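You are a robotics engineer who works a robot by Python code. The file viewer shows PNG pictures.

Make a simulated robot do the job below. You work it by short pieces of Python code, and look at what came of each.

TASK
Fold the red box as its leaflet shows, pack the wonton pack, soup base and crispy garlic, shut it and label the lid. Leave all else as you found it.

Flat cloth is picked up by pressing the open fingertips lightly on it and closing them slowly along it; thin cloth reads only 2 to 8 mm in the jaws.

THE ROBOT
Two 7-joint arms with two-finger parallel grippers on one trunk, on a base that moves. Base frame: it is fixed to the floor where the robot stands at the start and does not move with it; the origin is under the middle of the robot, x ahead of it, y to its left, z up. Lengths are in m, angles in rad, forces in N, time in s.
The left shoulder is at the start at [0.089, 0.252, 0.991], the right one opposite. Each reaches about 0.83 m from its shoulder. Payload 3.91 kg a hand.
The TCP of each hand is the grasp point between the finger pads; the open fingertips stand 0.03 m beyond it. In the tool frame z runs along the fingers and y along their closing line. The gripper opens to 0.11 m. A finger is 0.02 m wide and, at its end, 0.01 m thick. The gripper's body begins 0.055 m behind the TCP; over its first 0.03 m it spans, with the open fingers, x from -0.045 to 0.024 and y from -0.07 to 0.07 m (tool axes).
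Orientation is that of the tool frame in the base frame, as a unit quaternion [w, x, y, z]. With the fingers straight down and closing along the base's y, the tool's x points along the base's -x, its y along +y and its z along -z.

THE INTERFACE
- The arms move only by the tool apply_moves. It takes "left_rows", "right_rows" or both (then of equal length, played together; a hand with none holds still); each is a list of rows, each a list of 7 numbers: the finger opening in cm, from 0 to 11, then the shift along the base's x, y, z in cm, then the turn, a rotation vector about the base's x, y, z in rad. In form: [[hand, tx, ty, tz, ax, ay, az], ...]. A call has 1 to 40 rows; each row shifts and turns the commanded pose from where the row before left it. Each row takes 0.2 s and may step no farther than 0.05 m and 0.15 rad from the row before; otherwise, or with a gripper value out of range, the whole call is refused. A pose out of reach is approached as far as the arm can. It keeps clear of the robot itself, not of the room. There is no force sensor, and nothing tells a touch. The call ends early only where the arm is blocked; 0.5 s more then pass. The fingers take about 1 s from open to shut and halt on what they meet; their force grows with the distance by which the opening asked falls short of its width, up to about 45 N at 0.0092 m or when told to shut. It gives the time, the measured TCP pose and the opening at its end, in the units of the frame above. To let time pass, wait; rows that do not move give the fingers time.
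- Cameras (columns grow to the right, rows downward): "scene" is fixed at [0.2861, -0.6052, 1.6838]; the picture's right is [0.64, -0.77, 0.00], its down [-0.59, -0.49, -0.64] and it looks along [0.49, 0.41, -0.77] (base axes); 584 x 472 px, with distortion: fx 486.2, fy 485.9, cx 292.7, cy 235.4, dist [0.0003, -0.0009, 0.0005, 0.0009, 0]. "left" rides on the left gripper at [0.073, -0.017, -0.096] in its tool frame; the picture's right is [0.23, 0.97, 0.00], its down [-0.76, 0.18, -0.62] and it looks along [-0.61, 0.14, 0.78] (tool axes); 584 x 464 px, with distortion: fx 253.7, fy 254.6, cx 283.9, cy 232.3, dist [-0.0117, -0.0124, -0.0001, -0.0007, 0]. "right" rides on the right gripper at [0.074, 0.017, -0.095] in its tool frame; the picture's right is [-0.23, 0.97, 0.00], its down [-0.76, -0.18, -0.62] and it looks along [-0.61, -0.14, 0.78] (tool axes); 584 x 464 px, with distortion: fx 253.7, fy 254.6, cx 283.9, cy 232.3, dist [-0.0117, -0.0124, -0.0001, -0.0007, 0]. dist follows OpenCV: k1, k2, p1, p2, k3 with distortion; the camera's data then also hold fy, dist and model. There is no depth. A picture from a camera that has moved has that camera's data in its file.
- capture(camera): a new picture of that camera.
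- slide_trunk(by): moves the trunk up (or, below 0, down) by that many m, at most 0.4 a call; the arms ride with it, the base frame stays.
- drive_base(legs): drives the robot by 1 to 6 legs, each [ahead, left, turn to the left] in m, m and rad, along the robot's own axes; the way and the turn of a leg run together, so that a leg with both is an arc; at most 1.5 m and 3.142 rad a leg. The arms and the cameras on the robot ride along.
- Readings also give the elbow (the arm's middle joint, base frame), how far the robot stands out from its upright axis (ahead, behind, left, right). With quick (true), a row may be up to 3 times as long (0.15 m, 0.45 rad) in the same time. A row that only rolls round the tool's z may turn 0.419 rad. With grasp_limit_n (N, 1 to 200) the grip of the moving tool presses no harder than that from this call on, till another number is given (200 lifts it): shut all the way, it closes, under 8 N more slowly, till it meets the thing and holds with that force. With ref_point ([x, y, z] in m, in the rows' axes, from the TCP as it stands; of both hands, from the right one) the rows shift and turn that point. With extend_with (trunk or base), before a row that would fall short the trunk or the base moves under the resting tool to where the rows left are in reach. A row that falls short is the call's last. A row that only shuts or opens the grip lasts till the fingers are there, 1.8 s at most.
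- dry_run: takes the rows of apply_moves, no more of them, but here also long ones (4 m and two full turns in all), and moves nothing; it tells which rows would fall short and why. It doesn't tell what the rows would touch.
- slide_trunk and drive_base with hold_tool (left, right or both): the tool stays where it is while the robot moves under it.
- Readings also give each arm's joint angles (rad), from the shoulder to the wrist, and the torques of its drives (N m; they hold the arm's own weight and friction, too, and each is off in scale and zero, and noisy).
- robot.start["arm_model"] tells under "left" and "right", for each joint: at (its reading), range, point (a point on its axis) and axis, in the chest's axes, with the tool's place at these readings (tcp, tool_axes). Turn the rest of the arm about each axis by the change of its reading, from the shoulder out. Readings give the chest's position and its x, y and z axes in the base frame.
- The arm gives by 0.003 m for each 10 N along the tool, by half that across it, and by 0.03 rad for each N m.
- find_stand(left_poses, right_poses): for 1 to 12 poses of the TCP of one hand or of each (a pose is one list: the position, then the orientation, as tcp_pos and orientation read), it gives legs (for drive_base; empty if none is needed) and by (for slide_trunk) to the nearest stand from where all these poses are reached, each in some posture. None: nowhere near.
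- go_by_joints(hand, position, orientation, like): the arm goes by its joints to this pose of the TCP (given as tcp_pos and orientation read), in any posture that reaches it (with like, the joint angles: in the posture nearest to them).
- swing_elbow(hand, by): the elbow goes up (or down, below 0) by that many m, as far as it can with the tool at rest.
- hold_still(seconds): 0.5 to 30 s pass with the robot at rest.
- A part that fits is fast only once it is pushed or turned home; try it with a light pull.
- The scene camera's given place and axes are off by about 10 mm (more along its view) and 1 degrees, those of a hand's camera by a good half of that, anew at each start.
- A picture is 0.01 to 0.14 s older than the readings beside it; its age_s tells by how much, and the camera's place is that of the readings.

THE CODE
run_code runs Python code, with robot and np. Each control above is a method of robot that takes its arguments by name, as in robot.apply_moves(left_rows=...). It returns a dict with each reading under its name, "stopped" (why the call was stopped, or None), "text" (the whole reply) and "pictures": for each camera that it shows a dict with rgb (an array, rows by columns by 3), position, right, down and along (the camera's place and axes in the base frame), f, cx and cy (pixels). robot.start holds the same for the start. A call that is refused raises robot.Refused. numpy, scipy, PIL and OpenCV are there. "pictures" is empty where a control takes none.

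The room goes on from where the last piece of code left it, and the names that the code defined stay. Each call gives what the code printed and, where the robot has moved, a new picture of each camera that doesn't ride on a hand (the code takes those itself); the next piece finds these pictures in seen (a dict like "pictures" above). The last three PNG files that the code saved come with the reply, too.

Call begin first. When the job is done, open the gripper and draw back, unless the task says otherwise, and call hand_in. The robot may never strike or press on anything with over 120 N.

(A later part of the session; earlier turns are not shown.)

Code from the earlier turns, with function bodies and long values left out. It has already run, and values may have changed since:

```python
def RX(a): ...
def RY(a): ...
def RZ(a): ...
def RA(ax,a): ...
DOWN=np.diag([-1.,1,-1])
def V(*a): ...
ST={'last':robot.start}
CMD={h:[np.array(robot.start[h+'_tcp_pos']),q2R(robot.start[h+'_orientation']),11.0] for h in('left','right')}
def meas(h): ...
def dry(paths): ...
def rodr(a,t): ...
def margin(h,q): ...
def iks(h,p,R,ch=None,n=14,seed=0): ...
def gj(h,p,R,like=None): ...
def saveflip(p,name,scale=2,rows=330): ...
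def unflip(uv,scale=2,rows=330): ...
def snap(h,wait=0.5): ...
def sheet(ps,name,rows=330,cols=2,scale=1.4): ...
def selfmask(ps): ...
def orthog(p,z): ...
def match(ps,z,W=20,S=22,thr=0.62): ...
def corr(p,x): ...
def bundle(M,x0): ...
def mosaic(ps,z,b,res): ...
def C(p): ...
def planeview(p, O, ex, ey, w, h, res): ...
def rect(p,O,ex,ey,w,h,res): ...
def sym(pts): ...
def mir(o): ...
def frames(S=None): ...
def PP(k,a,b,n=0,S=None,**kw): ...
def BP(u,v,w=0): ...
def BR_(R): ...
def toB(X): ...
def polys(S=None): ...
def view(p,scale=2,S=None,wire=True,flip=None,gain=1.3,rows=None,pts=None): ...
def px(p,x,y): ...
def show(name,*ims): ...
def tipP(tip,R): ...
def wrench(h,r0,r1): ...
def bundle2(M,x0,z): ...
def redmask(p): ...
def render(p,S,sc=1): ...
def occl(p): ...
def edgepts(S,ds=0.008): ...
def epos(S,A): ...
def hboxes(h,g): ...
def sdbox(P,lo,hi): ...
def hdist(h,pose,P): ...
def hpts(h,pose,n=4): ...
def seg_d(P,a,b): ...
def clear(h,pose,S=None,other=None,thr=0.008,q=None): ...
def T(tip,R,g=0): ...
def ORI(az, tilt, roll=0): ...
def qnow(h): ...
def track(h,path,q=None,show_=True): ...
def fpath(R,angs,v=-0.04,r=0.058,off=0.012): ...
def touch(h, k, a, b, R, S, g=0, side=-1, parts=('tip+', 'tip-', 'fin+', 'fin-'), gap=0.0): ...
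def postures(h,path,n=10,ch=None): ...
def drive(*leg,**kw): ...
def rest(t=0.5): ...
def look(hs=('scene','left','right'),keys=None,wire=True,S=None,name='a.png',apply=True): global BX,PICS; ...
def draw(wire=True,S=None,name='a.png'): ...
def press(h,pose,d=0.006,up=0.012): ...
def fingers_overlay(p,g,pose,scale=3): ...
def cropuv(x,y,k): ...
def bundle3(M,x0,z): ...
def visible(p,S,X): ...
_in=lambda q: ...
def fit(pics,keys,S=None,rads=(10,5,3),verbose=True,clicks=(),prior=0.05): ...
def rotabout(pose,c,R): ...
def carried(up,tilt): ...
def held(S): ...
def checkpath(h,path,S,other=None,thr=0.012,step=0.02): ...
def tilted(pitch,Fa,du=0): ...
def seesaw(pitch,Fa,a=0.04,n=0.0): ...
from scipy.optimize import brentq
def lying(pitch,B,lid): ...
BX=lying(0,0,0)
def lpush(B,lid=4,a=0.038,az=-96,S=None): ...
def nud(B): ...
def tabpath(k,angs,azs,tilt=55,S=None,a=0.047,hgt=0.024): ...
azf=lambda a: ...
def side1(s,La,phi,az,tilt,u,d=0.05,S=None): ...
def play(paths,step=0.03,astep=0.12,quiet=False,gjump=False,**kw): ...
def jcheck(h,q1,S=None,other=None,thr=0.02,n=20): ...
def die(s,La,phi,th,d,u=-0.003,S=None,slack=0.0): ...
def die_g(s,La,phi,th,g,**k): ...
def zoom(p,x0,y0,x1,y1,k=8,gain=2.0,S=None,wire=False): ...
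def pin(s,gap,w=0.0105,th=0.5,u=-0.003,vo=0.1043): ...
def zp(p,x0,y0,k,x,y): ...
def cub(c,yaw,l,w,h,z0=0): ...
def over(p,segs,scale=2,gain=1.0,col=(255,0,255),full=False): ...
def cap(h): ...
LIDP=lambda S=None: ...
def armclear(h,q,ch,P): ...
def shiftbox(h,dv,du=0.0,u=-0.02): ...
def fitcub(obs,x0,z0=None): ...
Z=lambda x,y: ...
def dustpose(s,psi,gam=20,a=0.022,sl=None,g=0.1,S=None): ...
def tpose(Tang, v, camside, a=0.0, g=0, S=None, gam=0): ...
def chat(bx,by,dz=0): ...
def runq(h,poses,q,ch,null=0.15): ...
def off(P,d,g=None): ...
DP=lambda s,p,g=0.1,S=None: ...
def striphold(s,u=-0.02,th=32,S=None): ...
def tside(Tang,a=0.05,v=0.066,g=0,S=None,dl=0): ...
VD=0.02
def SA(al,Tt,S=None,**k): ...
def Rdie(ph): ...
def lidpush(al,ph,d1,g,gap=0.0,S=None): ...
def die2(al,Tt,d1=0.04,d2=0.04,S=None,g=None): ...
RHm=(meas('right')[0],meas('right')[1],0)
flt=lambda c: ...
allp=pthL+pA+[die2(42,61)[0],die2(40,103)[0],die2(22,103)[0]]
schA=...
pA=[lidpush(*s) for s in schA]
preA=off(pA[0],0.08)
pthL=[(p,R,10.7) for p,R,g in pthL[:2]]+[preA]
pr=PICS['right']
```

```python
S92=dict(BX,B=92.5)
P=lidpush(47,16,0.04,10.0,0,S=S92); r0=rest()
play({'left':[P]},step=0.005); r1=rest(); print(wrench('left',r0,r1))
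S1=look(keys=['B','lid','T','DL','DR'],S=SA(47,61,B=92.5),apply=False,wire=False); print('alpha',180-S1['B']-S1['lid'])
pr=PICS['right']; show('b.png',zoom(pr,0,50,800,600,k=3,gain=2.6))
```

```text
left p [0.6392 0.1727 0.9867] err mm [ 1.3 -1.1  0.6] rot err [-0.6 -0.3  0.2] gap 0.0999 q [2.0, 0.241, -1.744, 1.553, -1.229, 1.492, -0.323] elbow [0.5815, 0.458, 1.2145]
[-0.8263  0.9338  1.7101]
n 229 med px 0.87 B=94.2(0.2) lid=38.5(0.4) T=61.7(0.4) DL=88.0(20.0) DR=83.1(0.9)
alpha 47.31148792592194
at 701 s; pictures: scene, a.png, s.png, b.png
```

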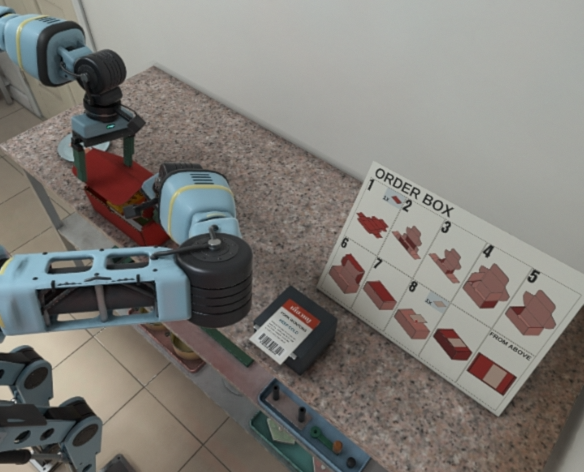

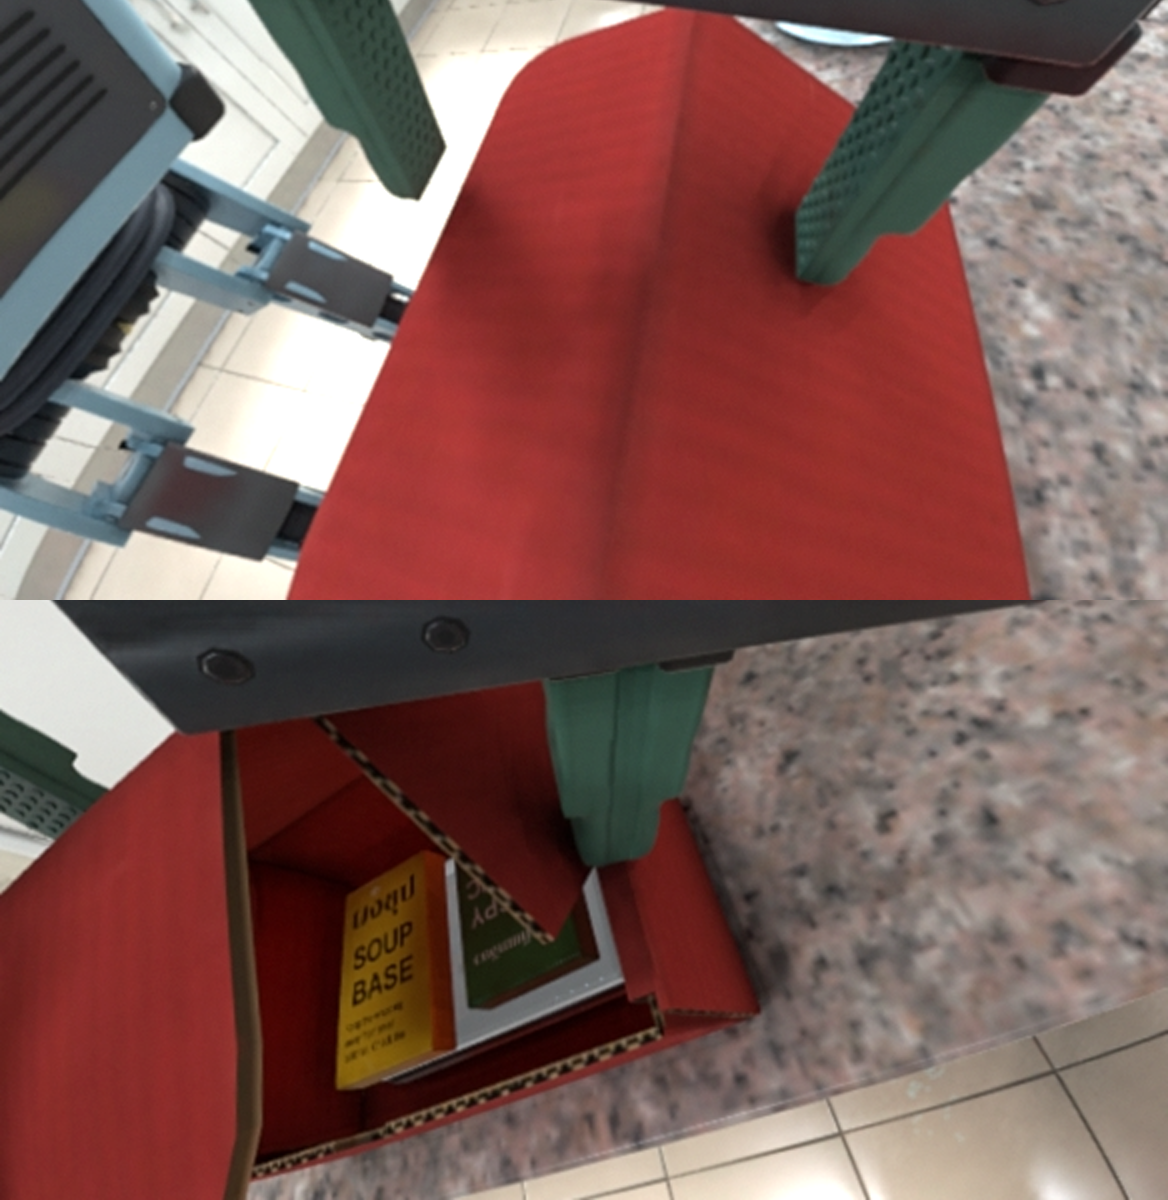

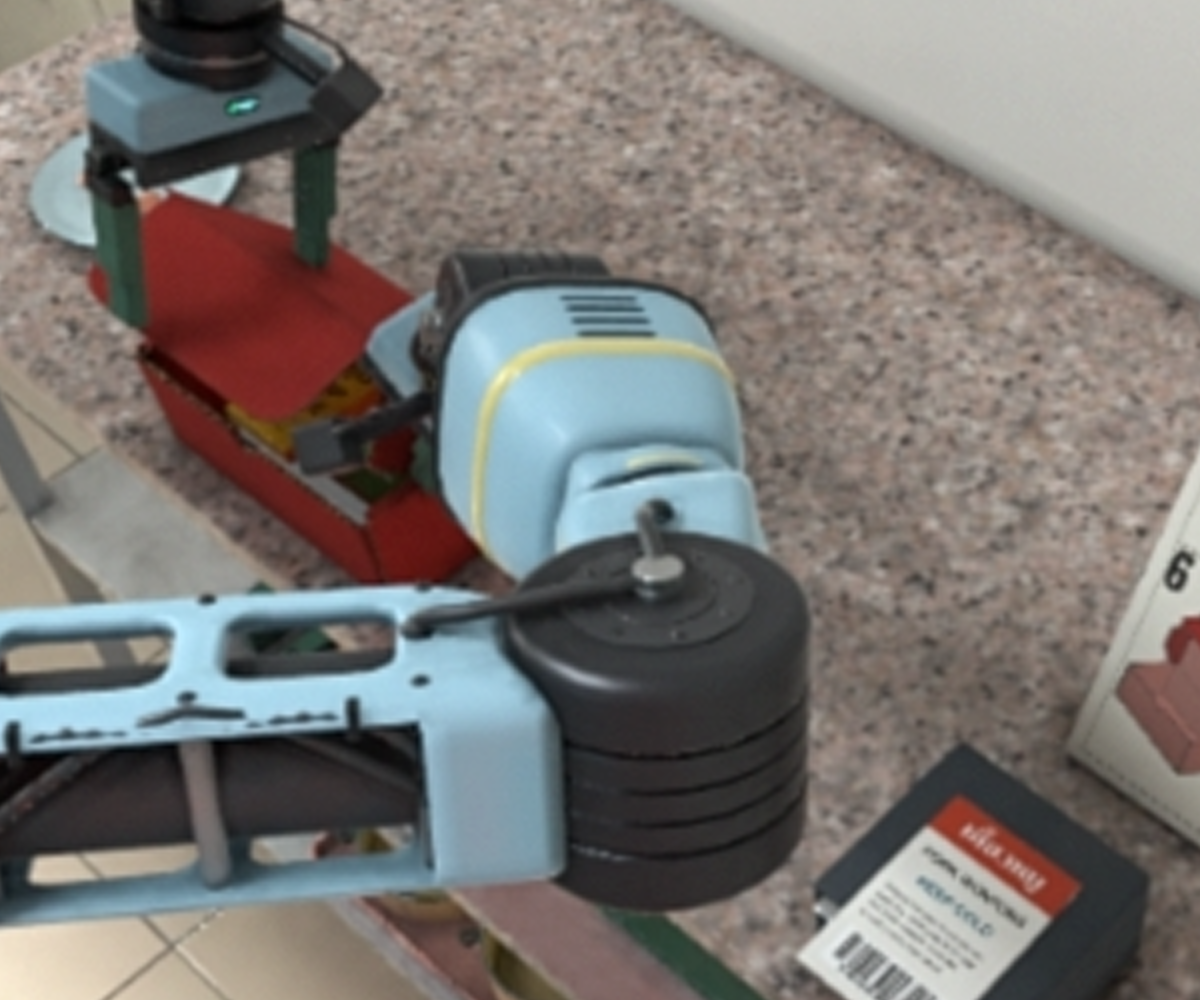

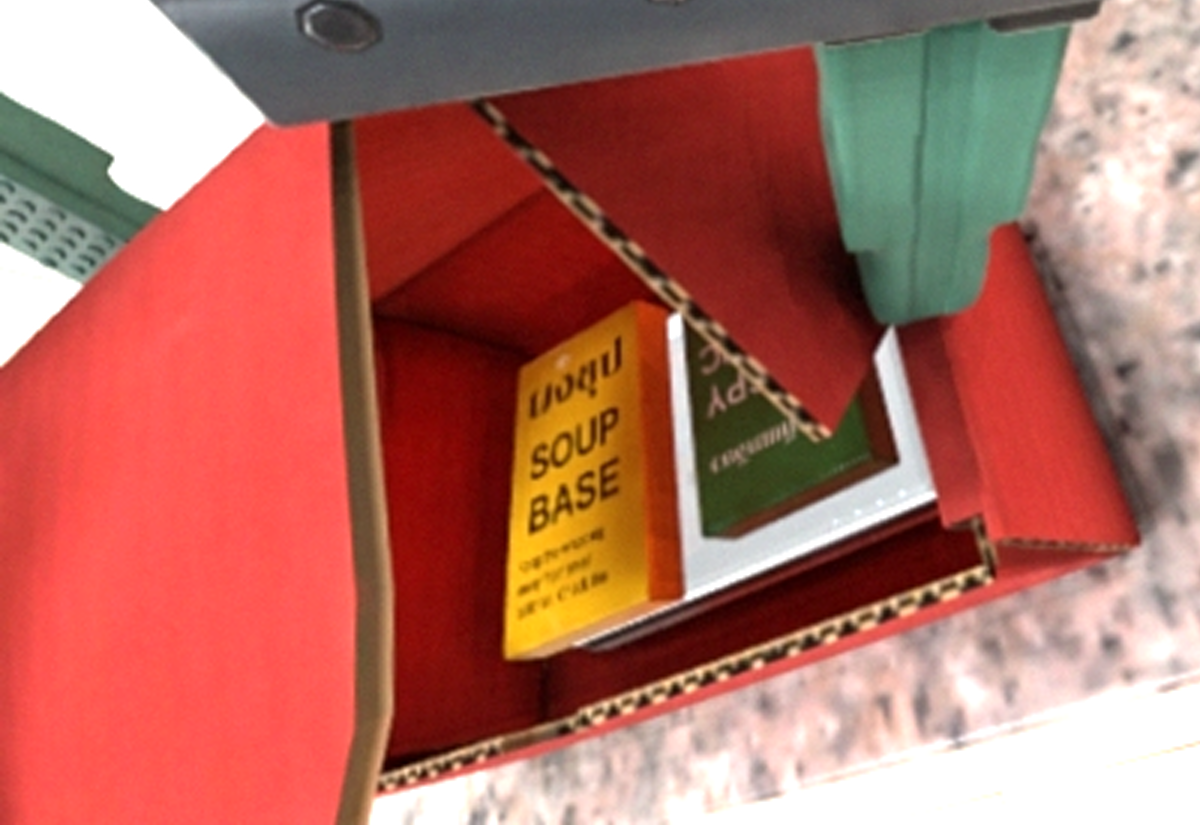

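```python
S94=dict(BX,B=94)
P=lidpush(43,15,0.04,8.6,0,S=S94); play({'left':[P]},step=0.005,quiet=True,gjump=True)
sch=[(43,61,94,7.1),(42.5,70,93.5,6.7),(42,79,92.5,6.3),(41.5,87,91.5,5.9),(41,95,90.5,5.5),(40,102,89.5,5.1)]
pB=[]
for al,Tt,Bb,g in sch:
    P,ph=die2(al,Tt,S=dict(BX,B=Bb)); print(al,Tt,'g model %.2f'%P[2],g,'ph %.1f'%ph); pB.append((P[0],P[1],g))
play({'left':pB[:1]},step=0.005,gjump=True,quiet=True); rest(0.5)
play({'left':pB[1:4]},step=0.004,astep=0.05,gjump=True)
S1=look(keys=['B','lid','T'],S=SA(42,85,B=92),apply=False); print('alpha',180-S1['B']-S1['lid'])
```

```text
43 61 g model 7.01 7.1 ph 12.5
42.5 70 g model 6.69 6.7 ph 7.5
42 79 g model 6.33 6.3 ph 2.5
41.5 87 g model 5.97 5.9 ph -2.0
41 95 g model 5.58 5.5 ph -6.5
40 102 g model 5.22 5.1 ph -11.0
left p [0.6408 0.1736 0.9668] err mm [-1.5 -0.1  0.2] rot err [-0.4 -0.  -0.3] gap 0.0595 q [2.044, 0.274, -1.82, 1.775, -1.536, 1.328, -0.108] elbow [0.5775, 0.4715, 1.2254]
n 130 med px 1.34 B=97.2(0.3) lid=39.4(0.4) T=95.0(0.4)
alpha 43.35914398316795
at 705 s; pictures: scene, a.png, s.png
```

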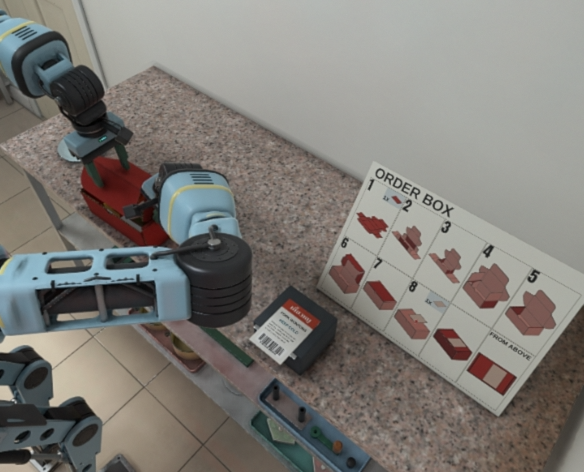

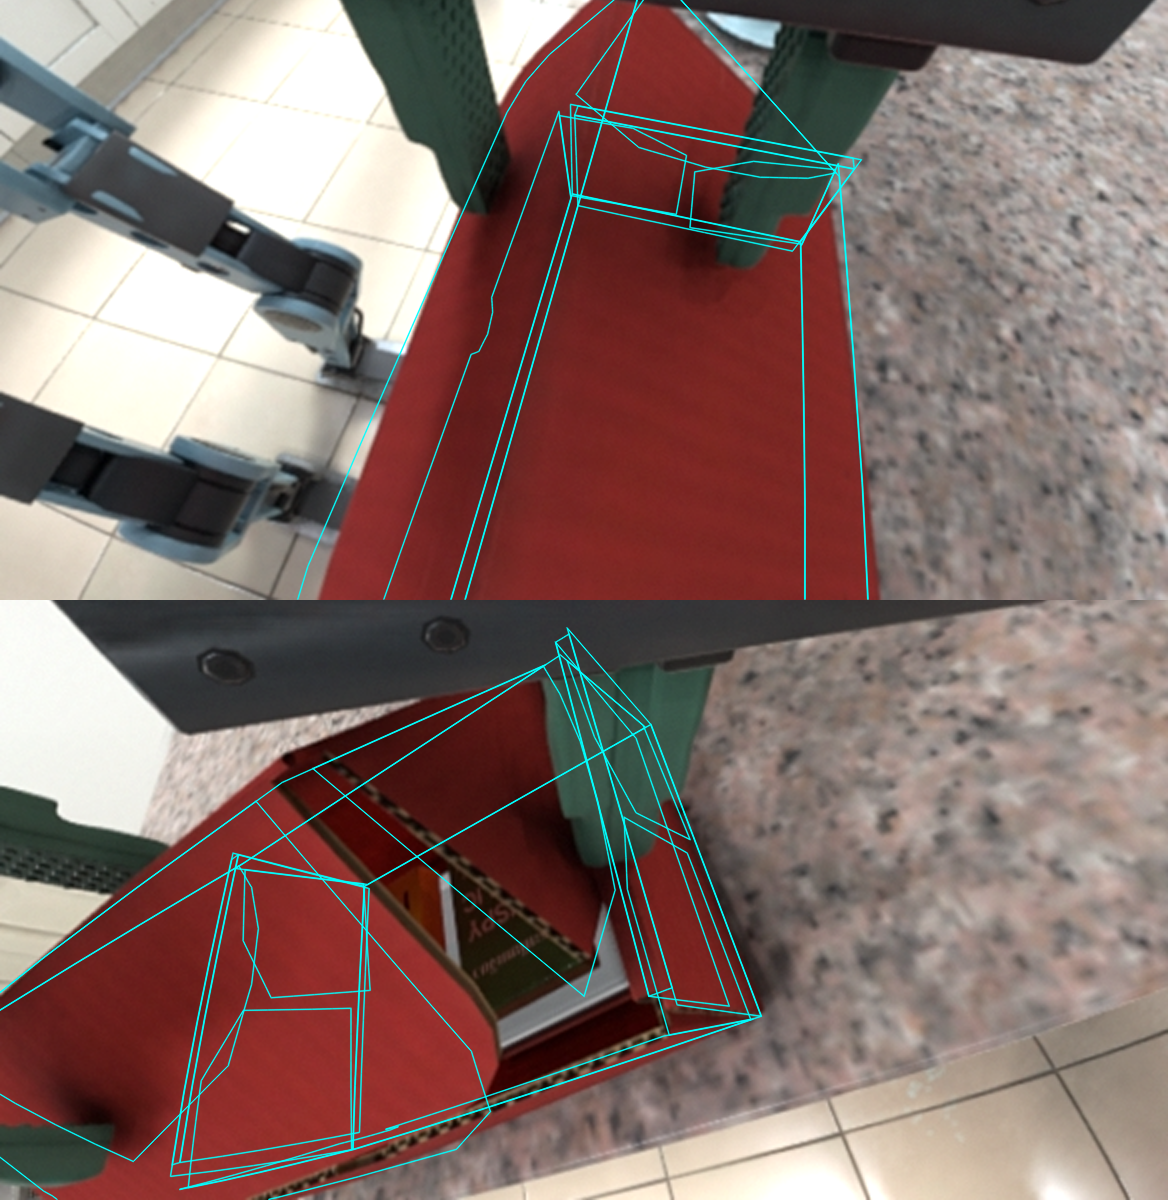

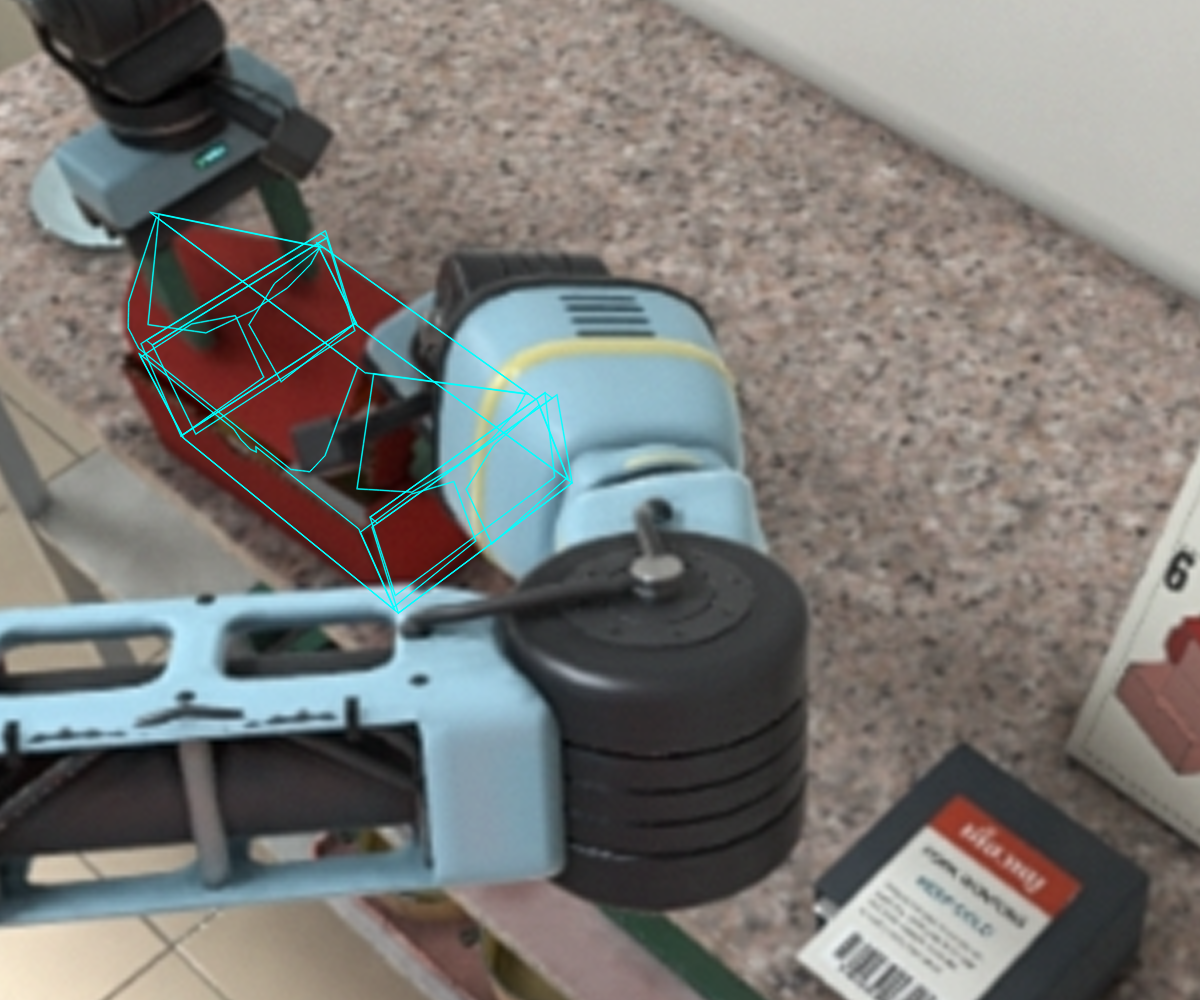

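```python
S0=dict(SA(42,88,B=93),x=0.667,y=0.1525,yaw=2.3)
S1=fit(list(PICS.values()),['x','y','yaw','B','lid','T','F'],S0); print('alpha',180-S1['B']-S1['lid']); draw(True,S1,'a.png')
```

```text
n 244 med px 0.22 x=0.6676 y=0.1536 yaw=2.3(0.1) B=93.0(0.1) lid=44.0(0.2) T=95.6(0.2) F=87.1(0.2)
alpha 42.95758510663957
at 705 s; pictures: a.png, s.png
```

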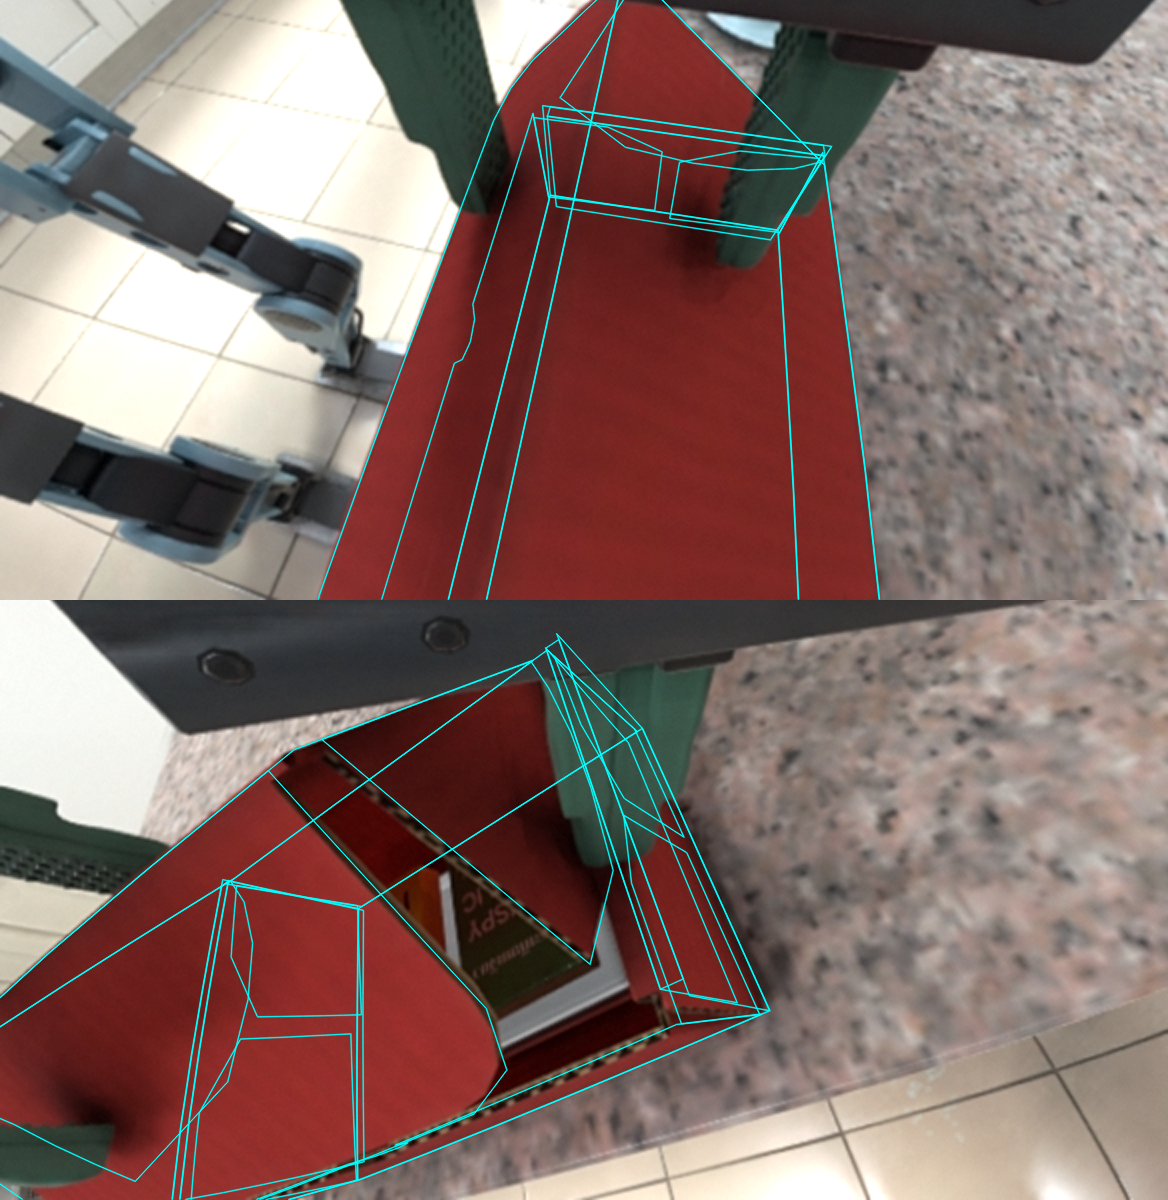

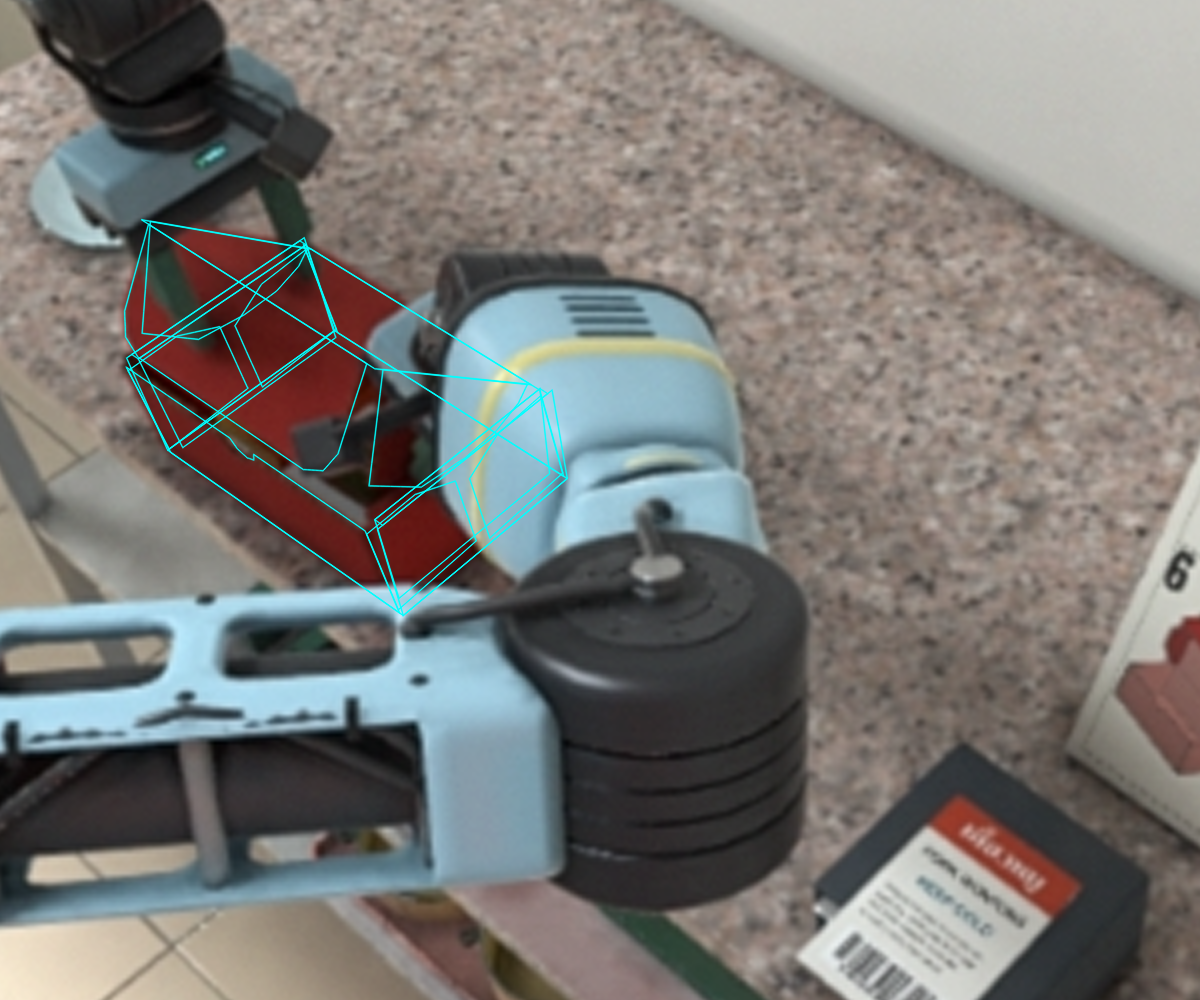

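```python
pr=PICS['right']; view(pr,2,BX,False)
clicks=[(pr,px(pr,757,415),'base',-0.0656,-0.104),(pr,px(pr,660,432),'F',0.076,0.1)]
S2=fit(list(PICS.values()),['x','y','z','yaw','pitch','roll','B','lid','T','F','R'],S1,clicks=clicks); print('alpha',180-S2['B']-S2['lid']); draw(True,S2,'a.png')
show('b.png',zoom(pr,200,100,800,600,k=4,gain=2.4))
```

```text
n 259 med px 0.16 x=0.6675 y=0.1570 z=0.7992 yaw=2.1(0.1) pitch=1.7(0.4) roll=-0.4(0.2) B=93.2(0.4) lid=44.4(0.2) T=93.1(0.6) F=85.5(0.4) R=93.9(1.3)
alpha 42.45812819725028
at 705 s; pictures: a.png, s.png, b.png
```

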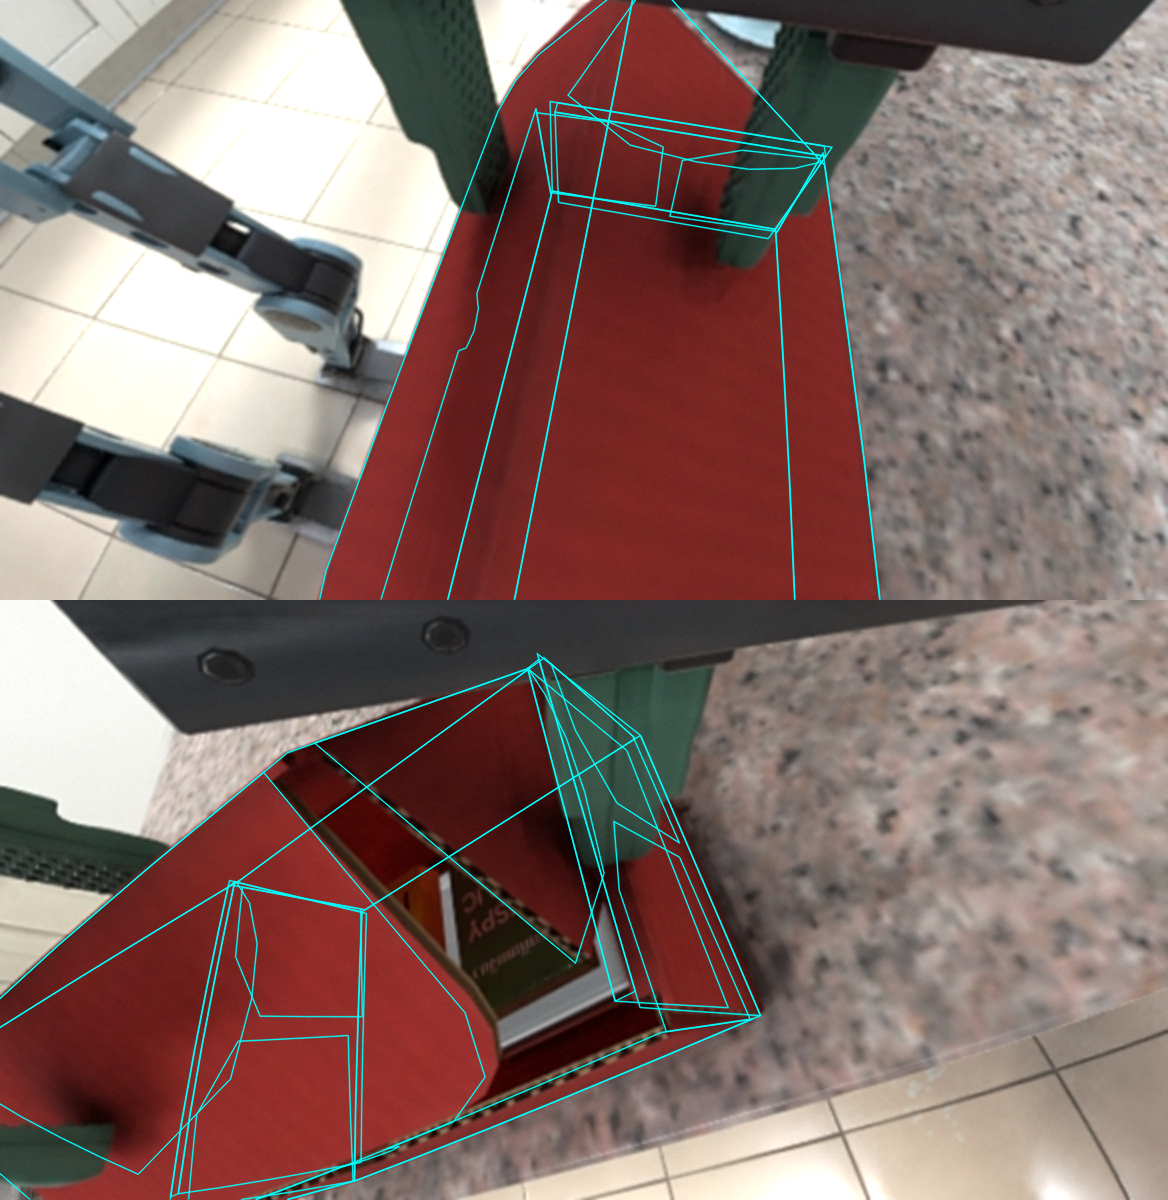

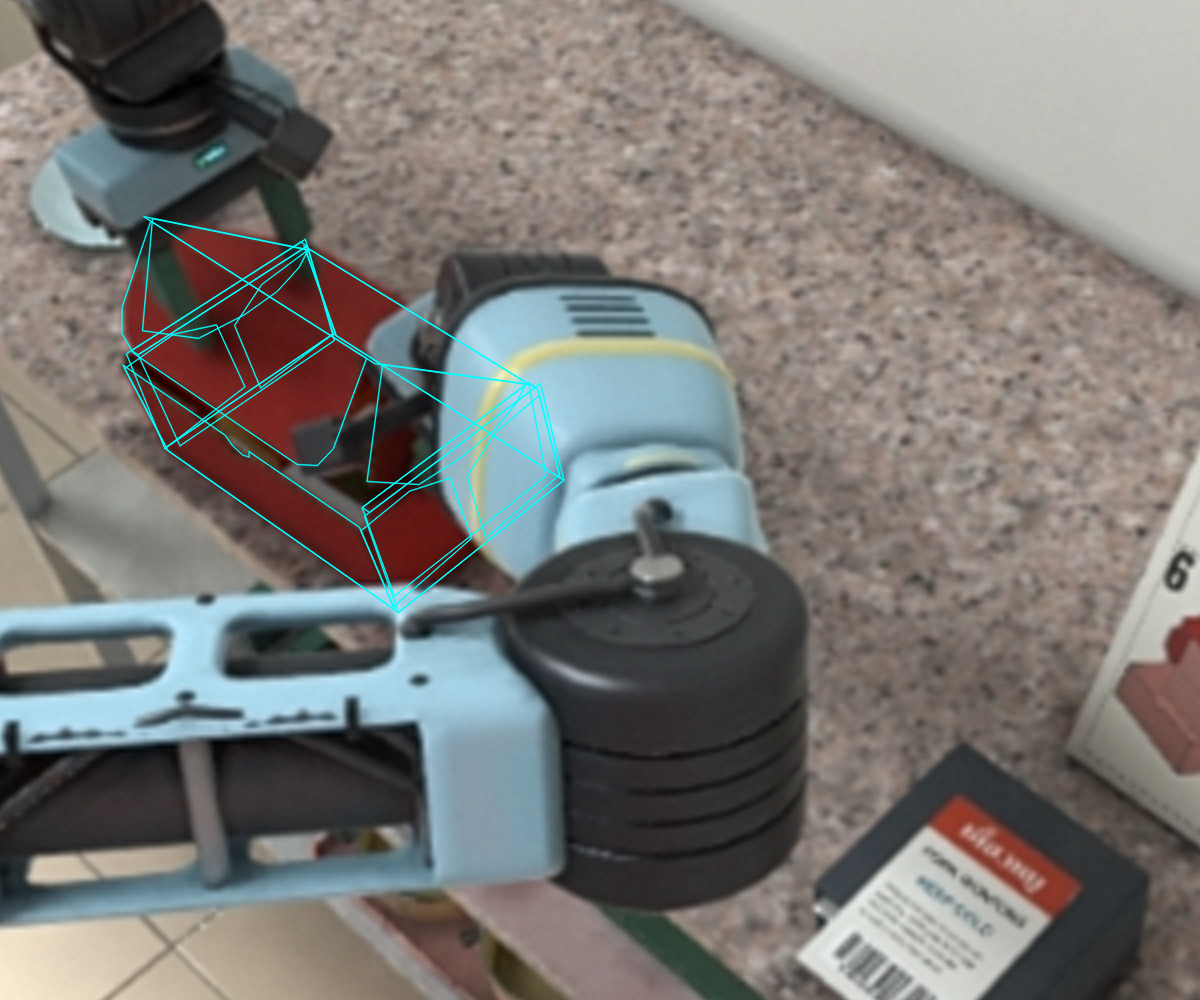

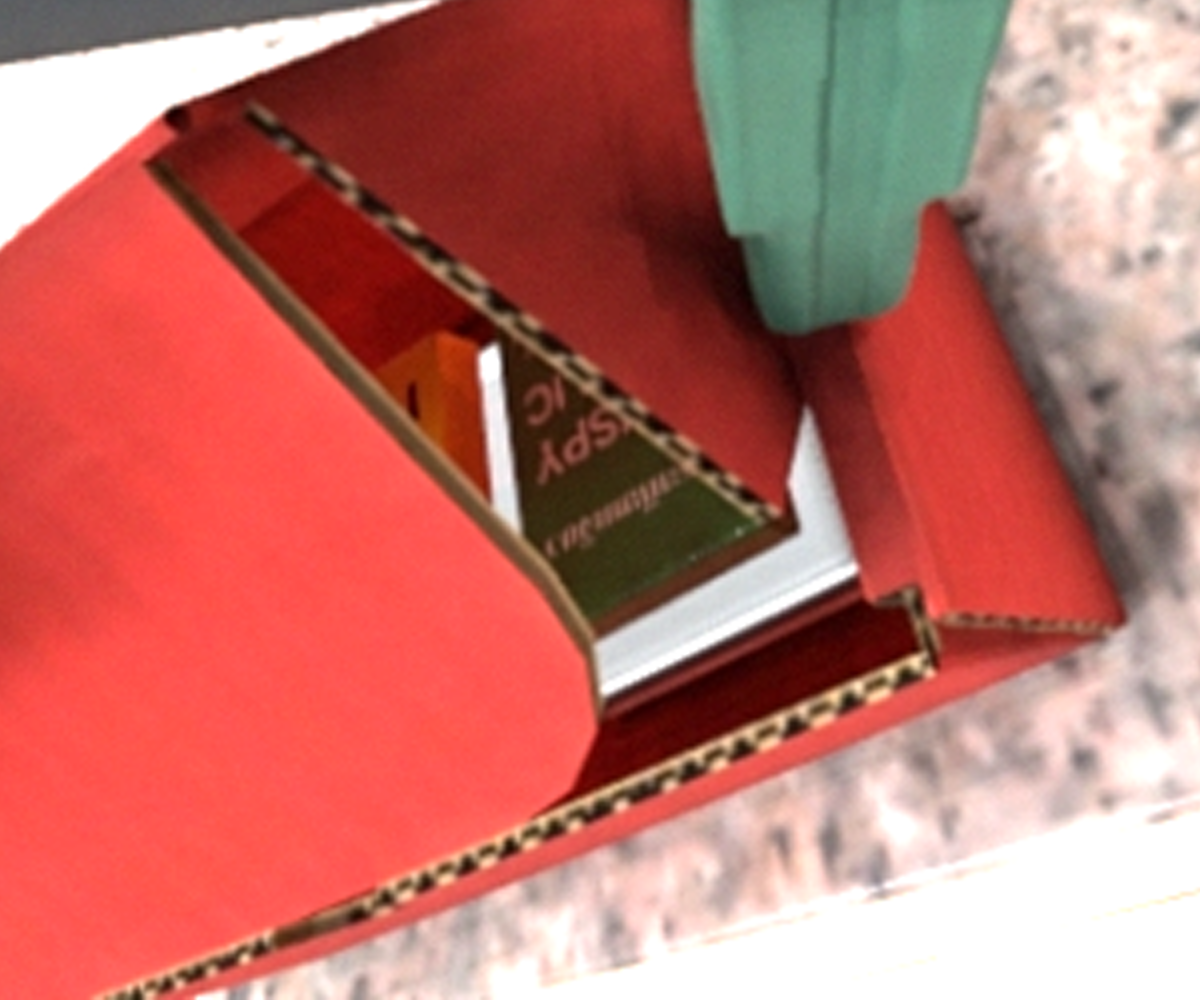

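```python
SC=fit(list(PICS.values()),['x','y','yaw','B','lid','T','F'],dict(S1,y=0.155),clicks=clicks)
def tips(h='left'):
    p,R=meas(h); g=ST['last'][h+'_finger_gap']; c=p+0.03*R[:,2]; return c-R[:,1]*g/2,c+R[:,1]*g/2
def inpanel(k,X,S): o,R=frames(S)[k]; return np.round(R.T@(X-o),4)
def toBS(X,S): return np.round(RZ(S['yaw']).T@(X-V(S['x'],S['y'],S['z'])),4)
def report(S):
    a,b=tips(); print('alpha %.1f'%(180-S['B']-S['lid']),'rear tip in lid',inpanel('lid',a,S),'front tip in T',inpanel('T',b,S),'T tip',toBS(PP('T',0.071,0,-0.0012,S=S),S),'F top inner',toBS(PP('F',0.076,0,0.0012,S=S),S))
report(SC); report(S1); draw(True,SC,'a.png')
```

```text
n 259 med px 0.23 x=0.6675 y=0.1552 yaw=2.2(0.1) B=93.0(0.1) lid=44.0(0.2) T=95.6(0.2) F=86.5(0.2)
alpha 43.0 rear tip in lid [ 0.0815  0.0172 -0.0043] front tip in T [ 0.0378  0.0212 -0.0002] T tip [-0.0753  0.      0.1084] F top inner [-0.0691 -0.      0.0759]
alpha 43.0 rear tip in lid [ 0.0815  0.0188 -0.0044] front tip in T [ 0.0377  0.0228 -0.0002] T tip [-0.0754  0.      0.1083] F top inner [-0.0682 -0.      0.076 ]
at 705 s; pictures: a.png, s.png
```

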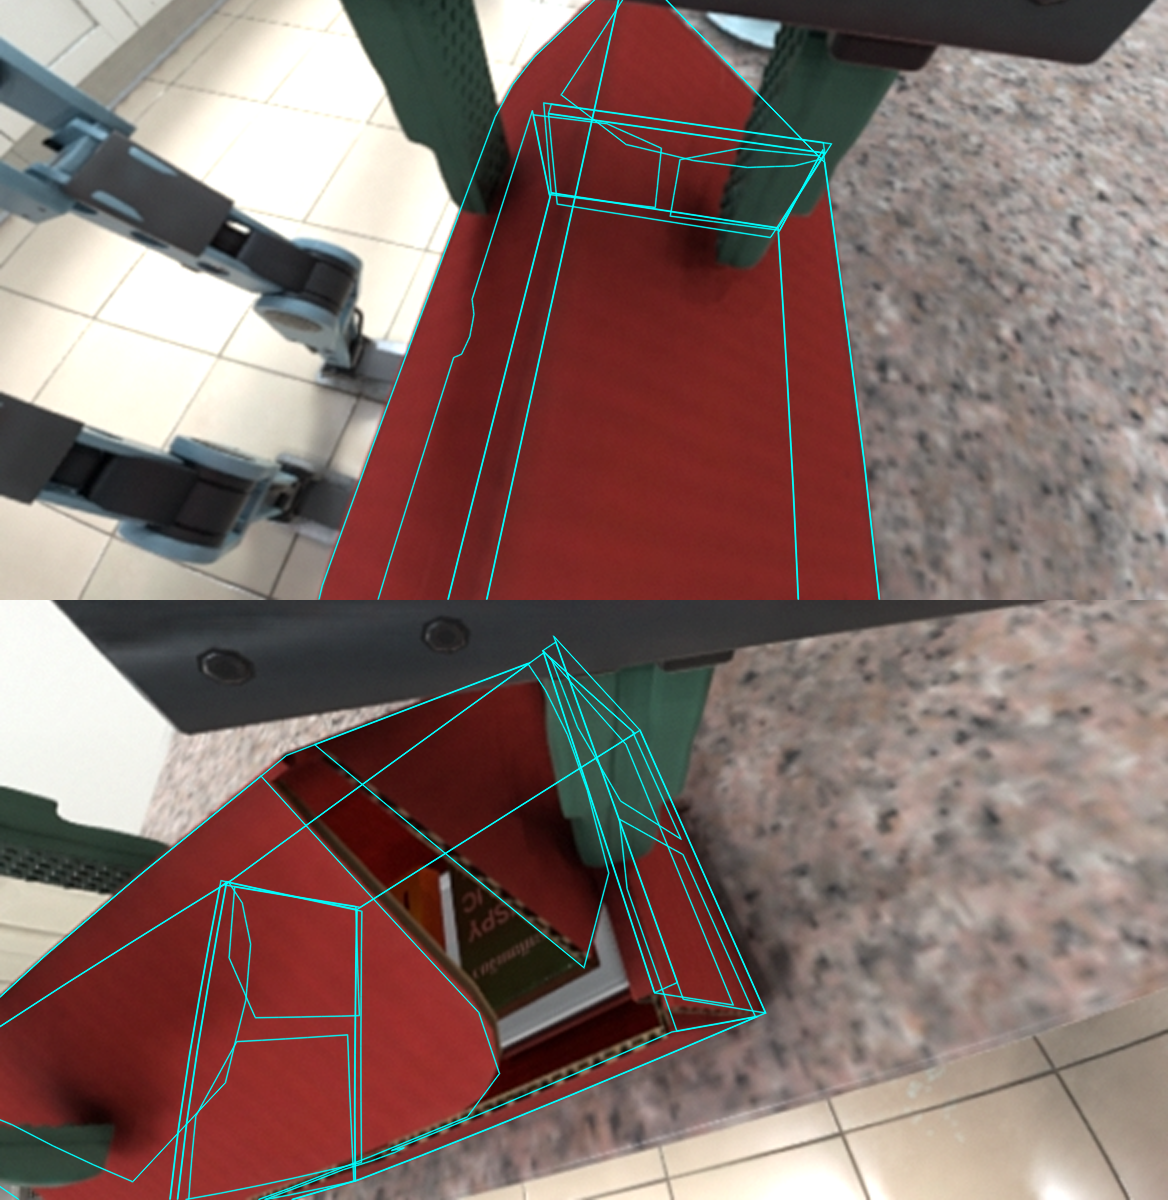

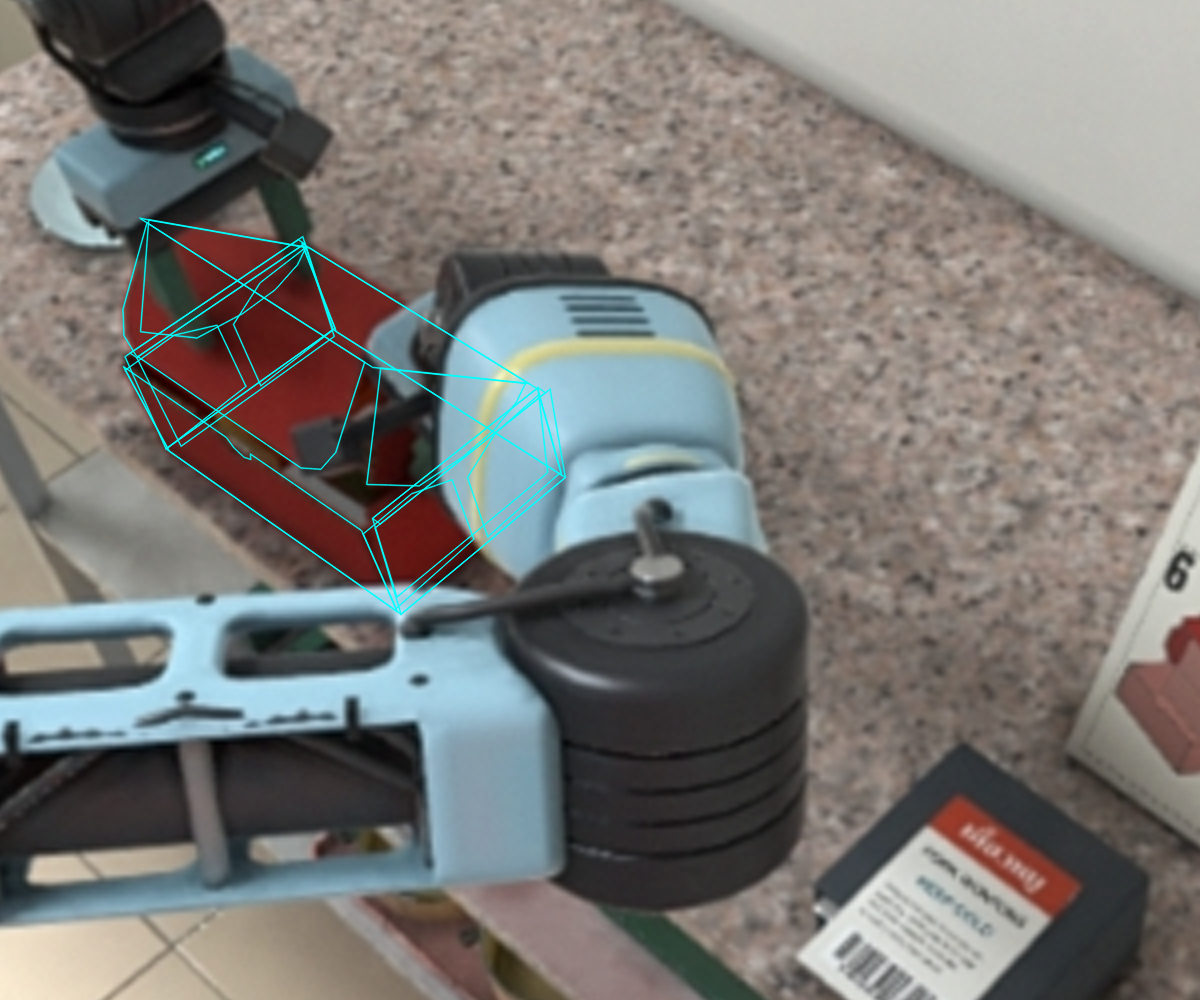

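```python
def die3(al,Tt,Bb,S,d2,nf,nr,gap,vv):
    S_=SA(al,Tt,S,B=Bb); Pf=PP('T',d2,vv,nf,S=S_)
    f=lambda ph: inp('lid',Pf-Rdie(ph)[:,1]*gap,S_)[2]-nr
    ph=brentq(f,-60,40); R=Rdie(ph); return T(Pf-R[:,1]*gap/2,R,CMD['left'][2]),ph,S_
def inp(k,X,S): o,R=frames(S)[k]; return R.T@(X-o)
gapm=ST['last']['left_finger_gap']; err=meas('left')[0]-CMD['left'][0]
pC=[]
for al,Tt,Bb,nr in ((43,95.6,93,-0.0043),(41.5,98,92.8,-0.004),(40,100.5,92.5,-0.0037),(38.5,103,92.2,-0.0034),(36.5,105,91.8,-0.003)):
    P,ph,S_=die3(al,Tt,Bb,SC,0.0378,-0.0002,nr,gapm,0.0212); pC.append((P[0]-err*0.5,P[1],P[2])); print(al,Tt,'ph %.1f'%ph,np.round(P[0],4),toBS(PP('T',0.071,0,-0.0012,S=S_),S_))
play({'left':pC[1:]},step=0.003,astep=0.04)
SC=look(keys=['x','y','yaw','B','lid','T','F'],S=S_,apply=False); report(SC)
pr=PICS['right']; show('b.png',zoom(pr,200,100,800,600,k=4,gain=2.4))
```

```text
43 95.6 ph -1.9 [0.641  0.1736 0.9667] [-0.0754  0.      0.1084]
41.5 98 ph -2.8 [0.6407 0.1736 0.9632] [-0.0735 -0.      0.1031]
40 100.5 ph -3.5 [0.6407 0.1736 0.9596] [-0.0711 -0.      0.098 ]
38.5 103 ph -4.2 [0.641  0.1736 0.9562] [-0.0684 -0.      0.093 ]
36.5 105 ph -5.3 [0.6407 0.1737 0.9521] [-0.0661 -0.      0.0875]
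left p [0.639  0.1721 0.952 ] err mm [-2.3 -1.6 -0. ] rot err [-0.7  0.  -0.3] gap 0.0595 q [2.059, 0.271, -1.868, 1.82, -1.607, 1.272, -0.047] elbow [0.5776, 0.4709, 1.2261]
n 276 med px 0.28 x=0.6676 y=0.1547 yaw=2.2(0.1) B=93.1(0.1) lid=49.8(0.3) T=106.0(0.4) F=86.0(0.2)
alpha 37.0 rear tip in lid [ 0.0731  0.0161 -0.0023] front tip in T [ 0.0391  0.0199 -0.0007] T tip [-0.0666  0.      0.0882] F top inner [-0.0697 -0.      0.0759]
at 707 s; pictures: scene, a.png, s.png, b.png
```

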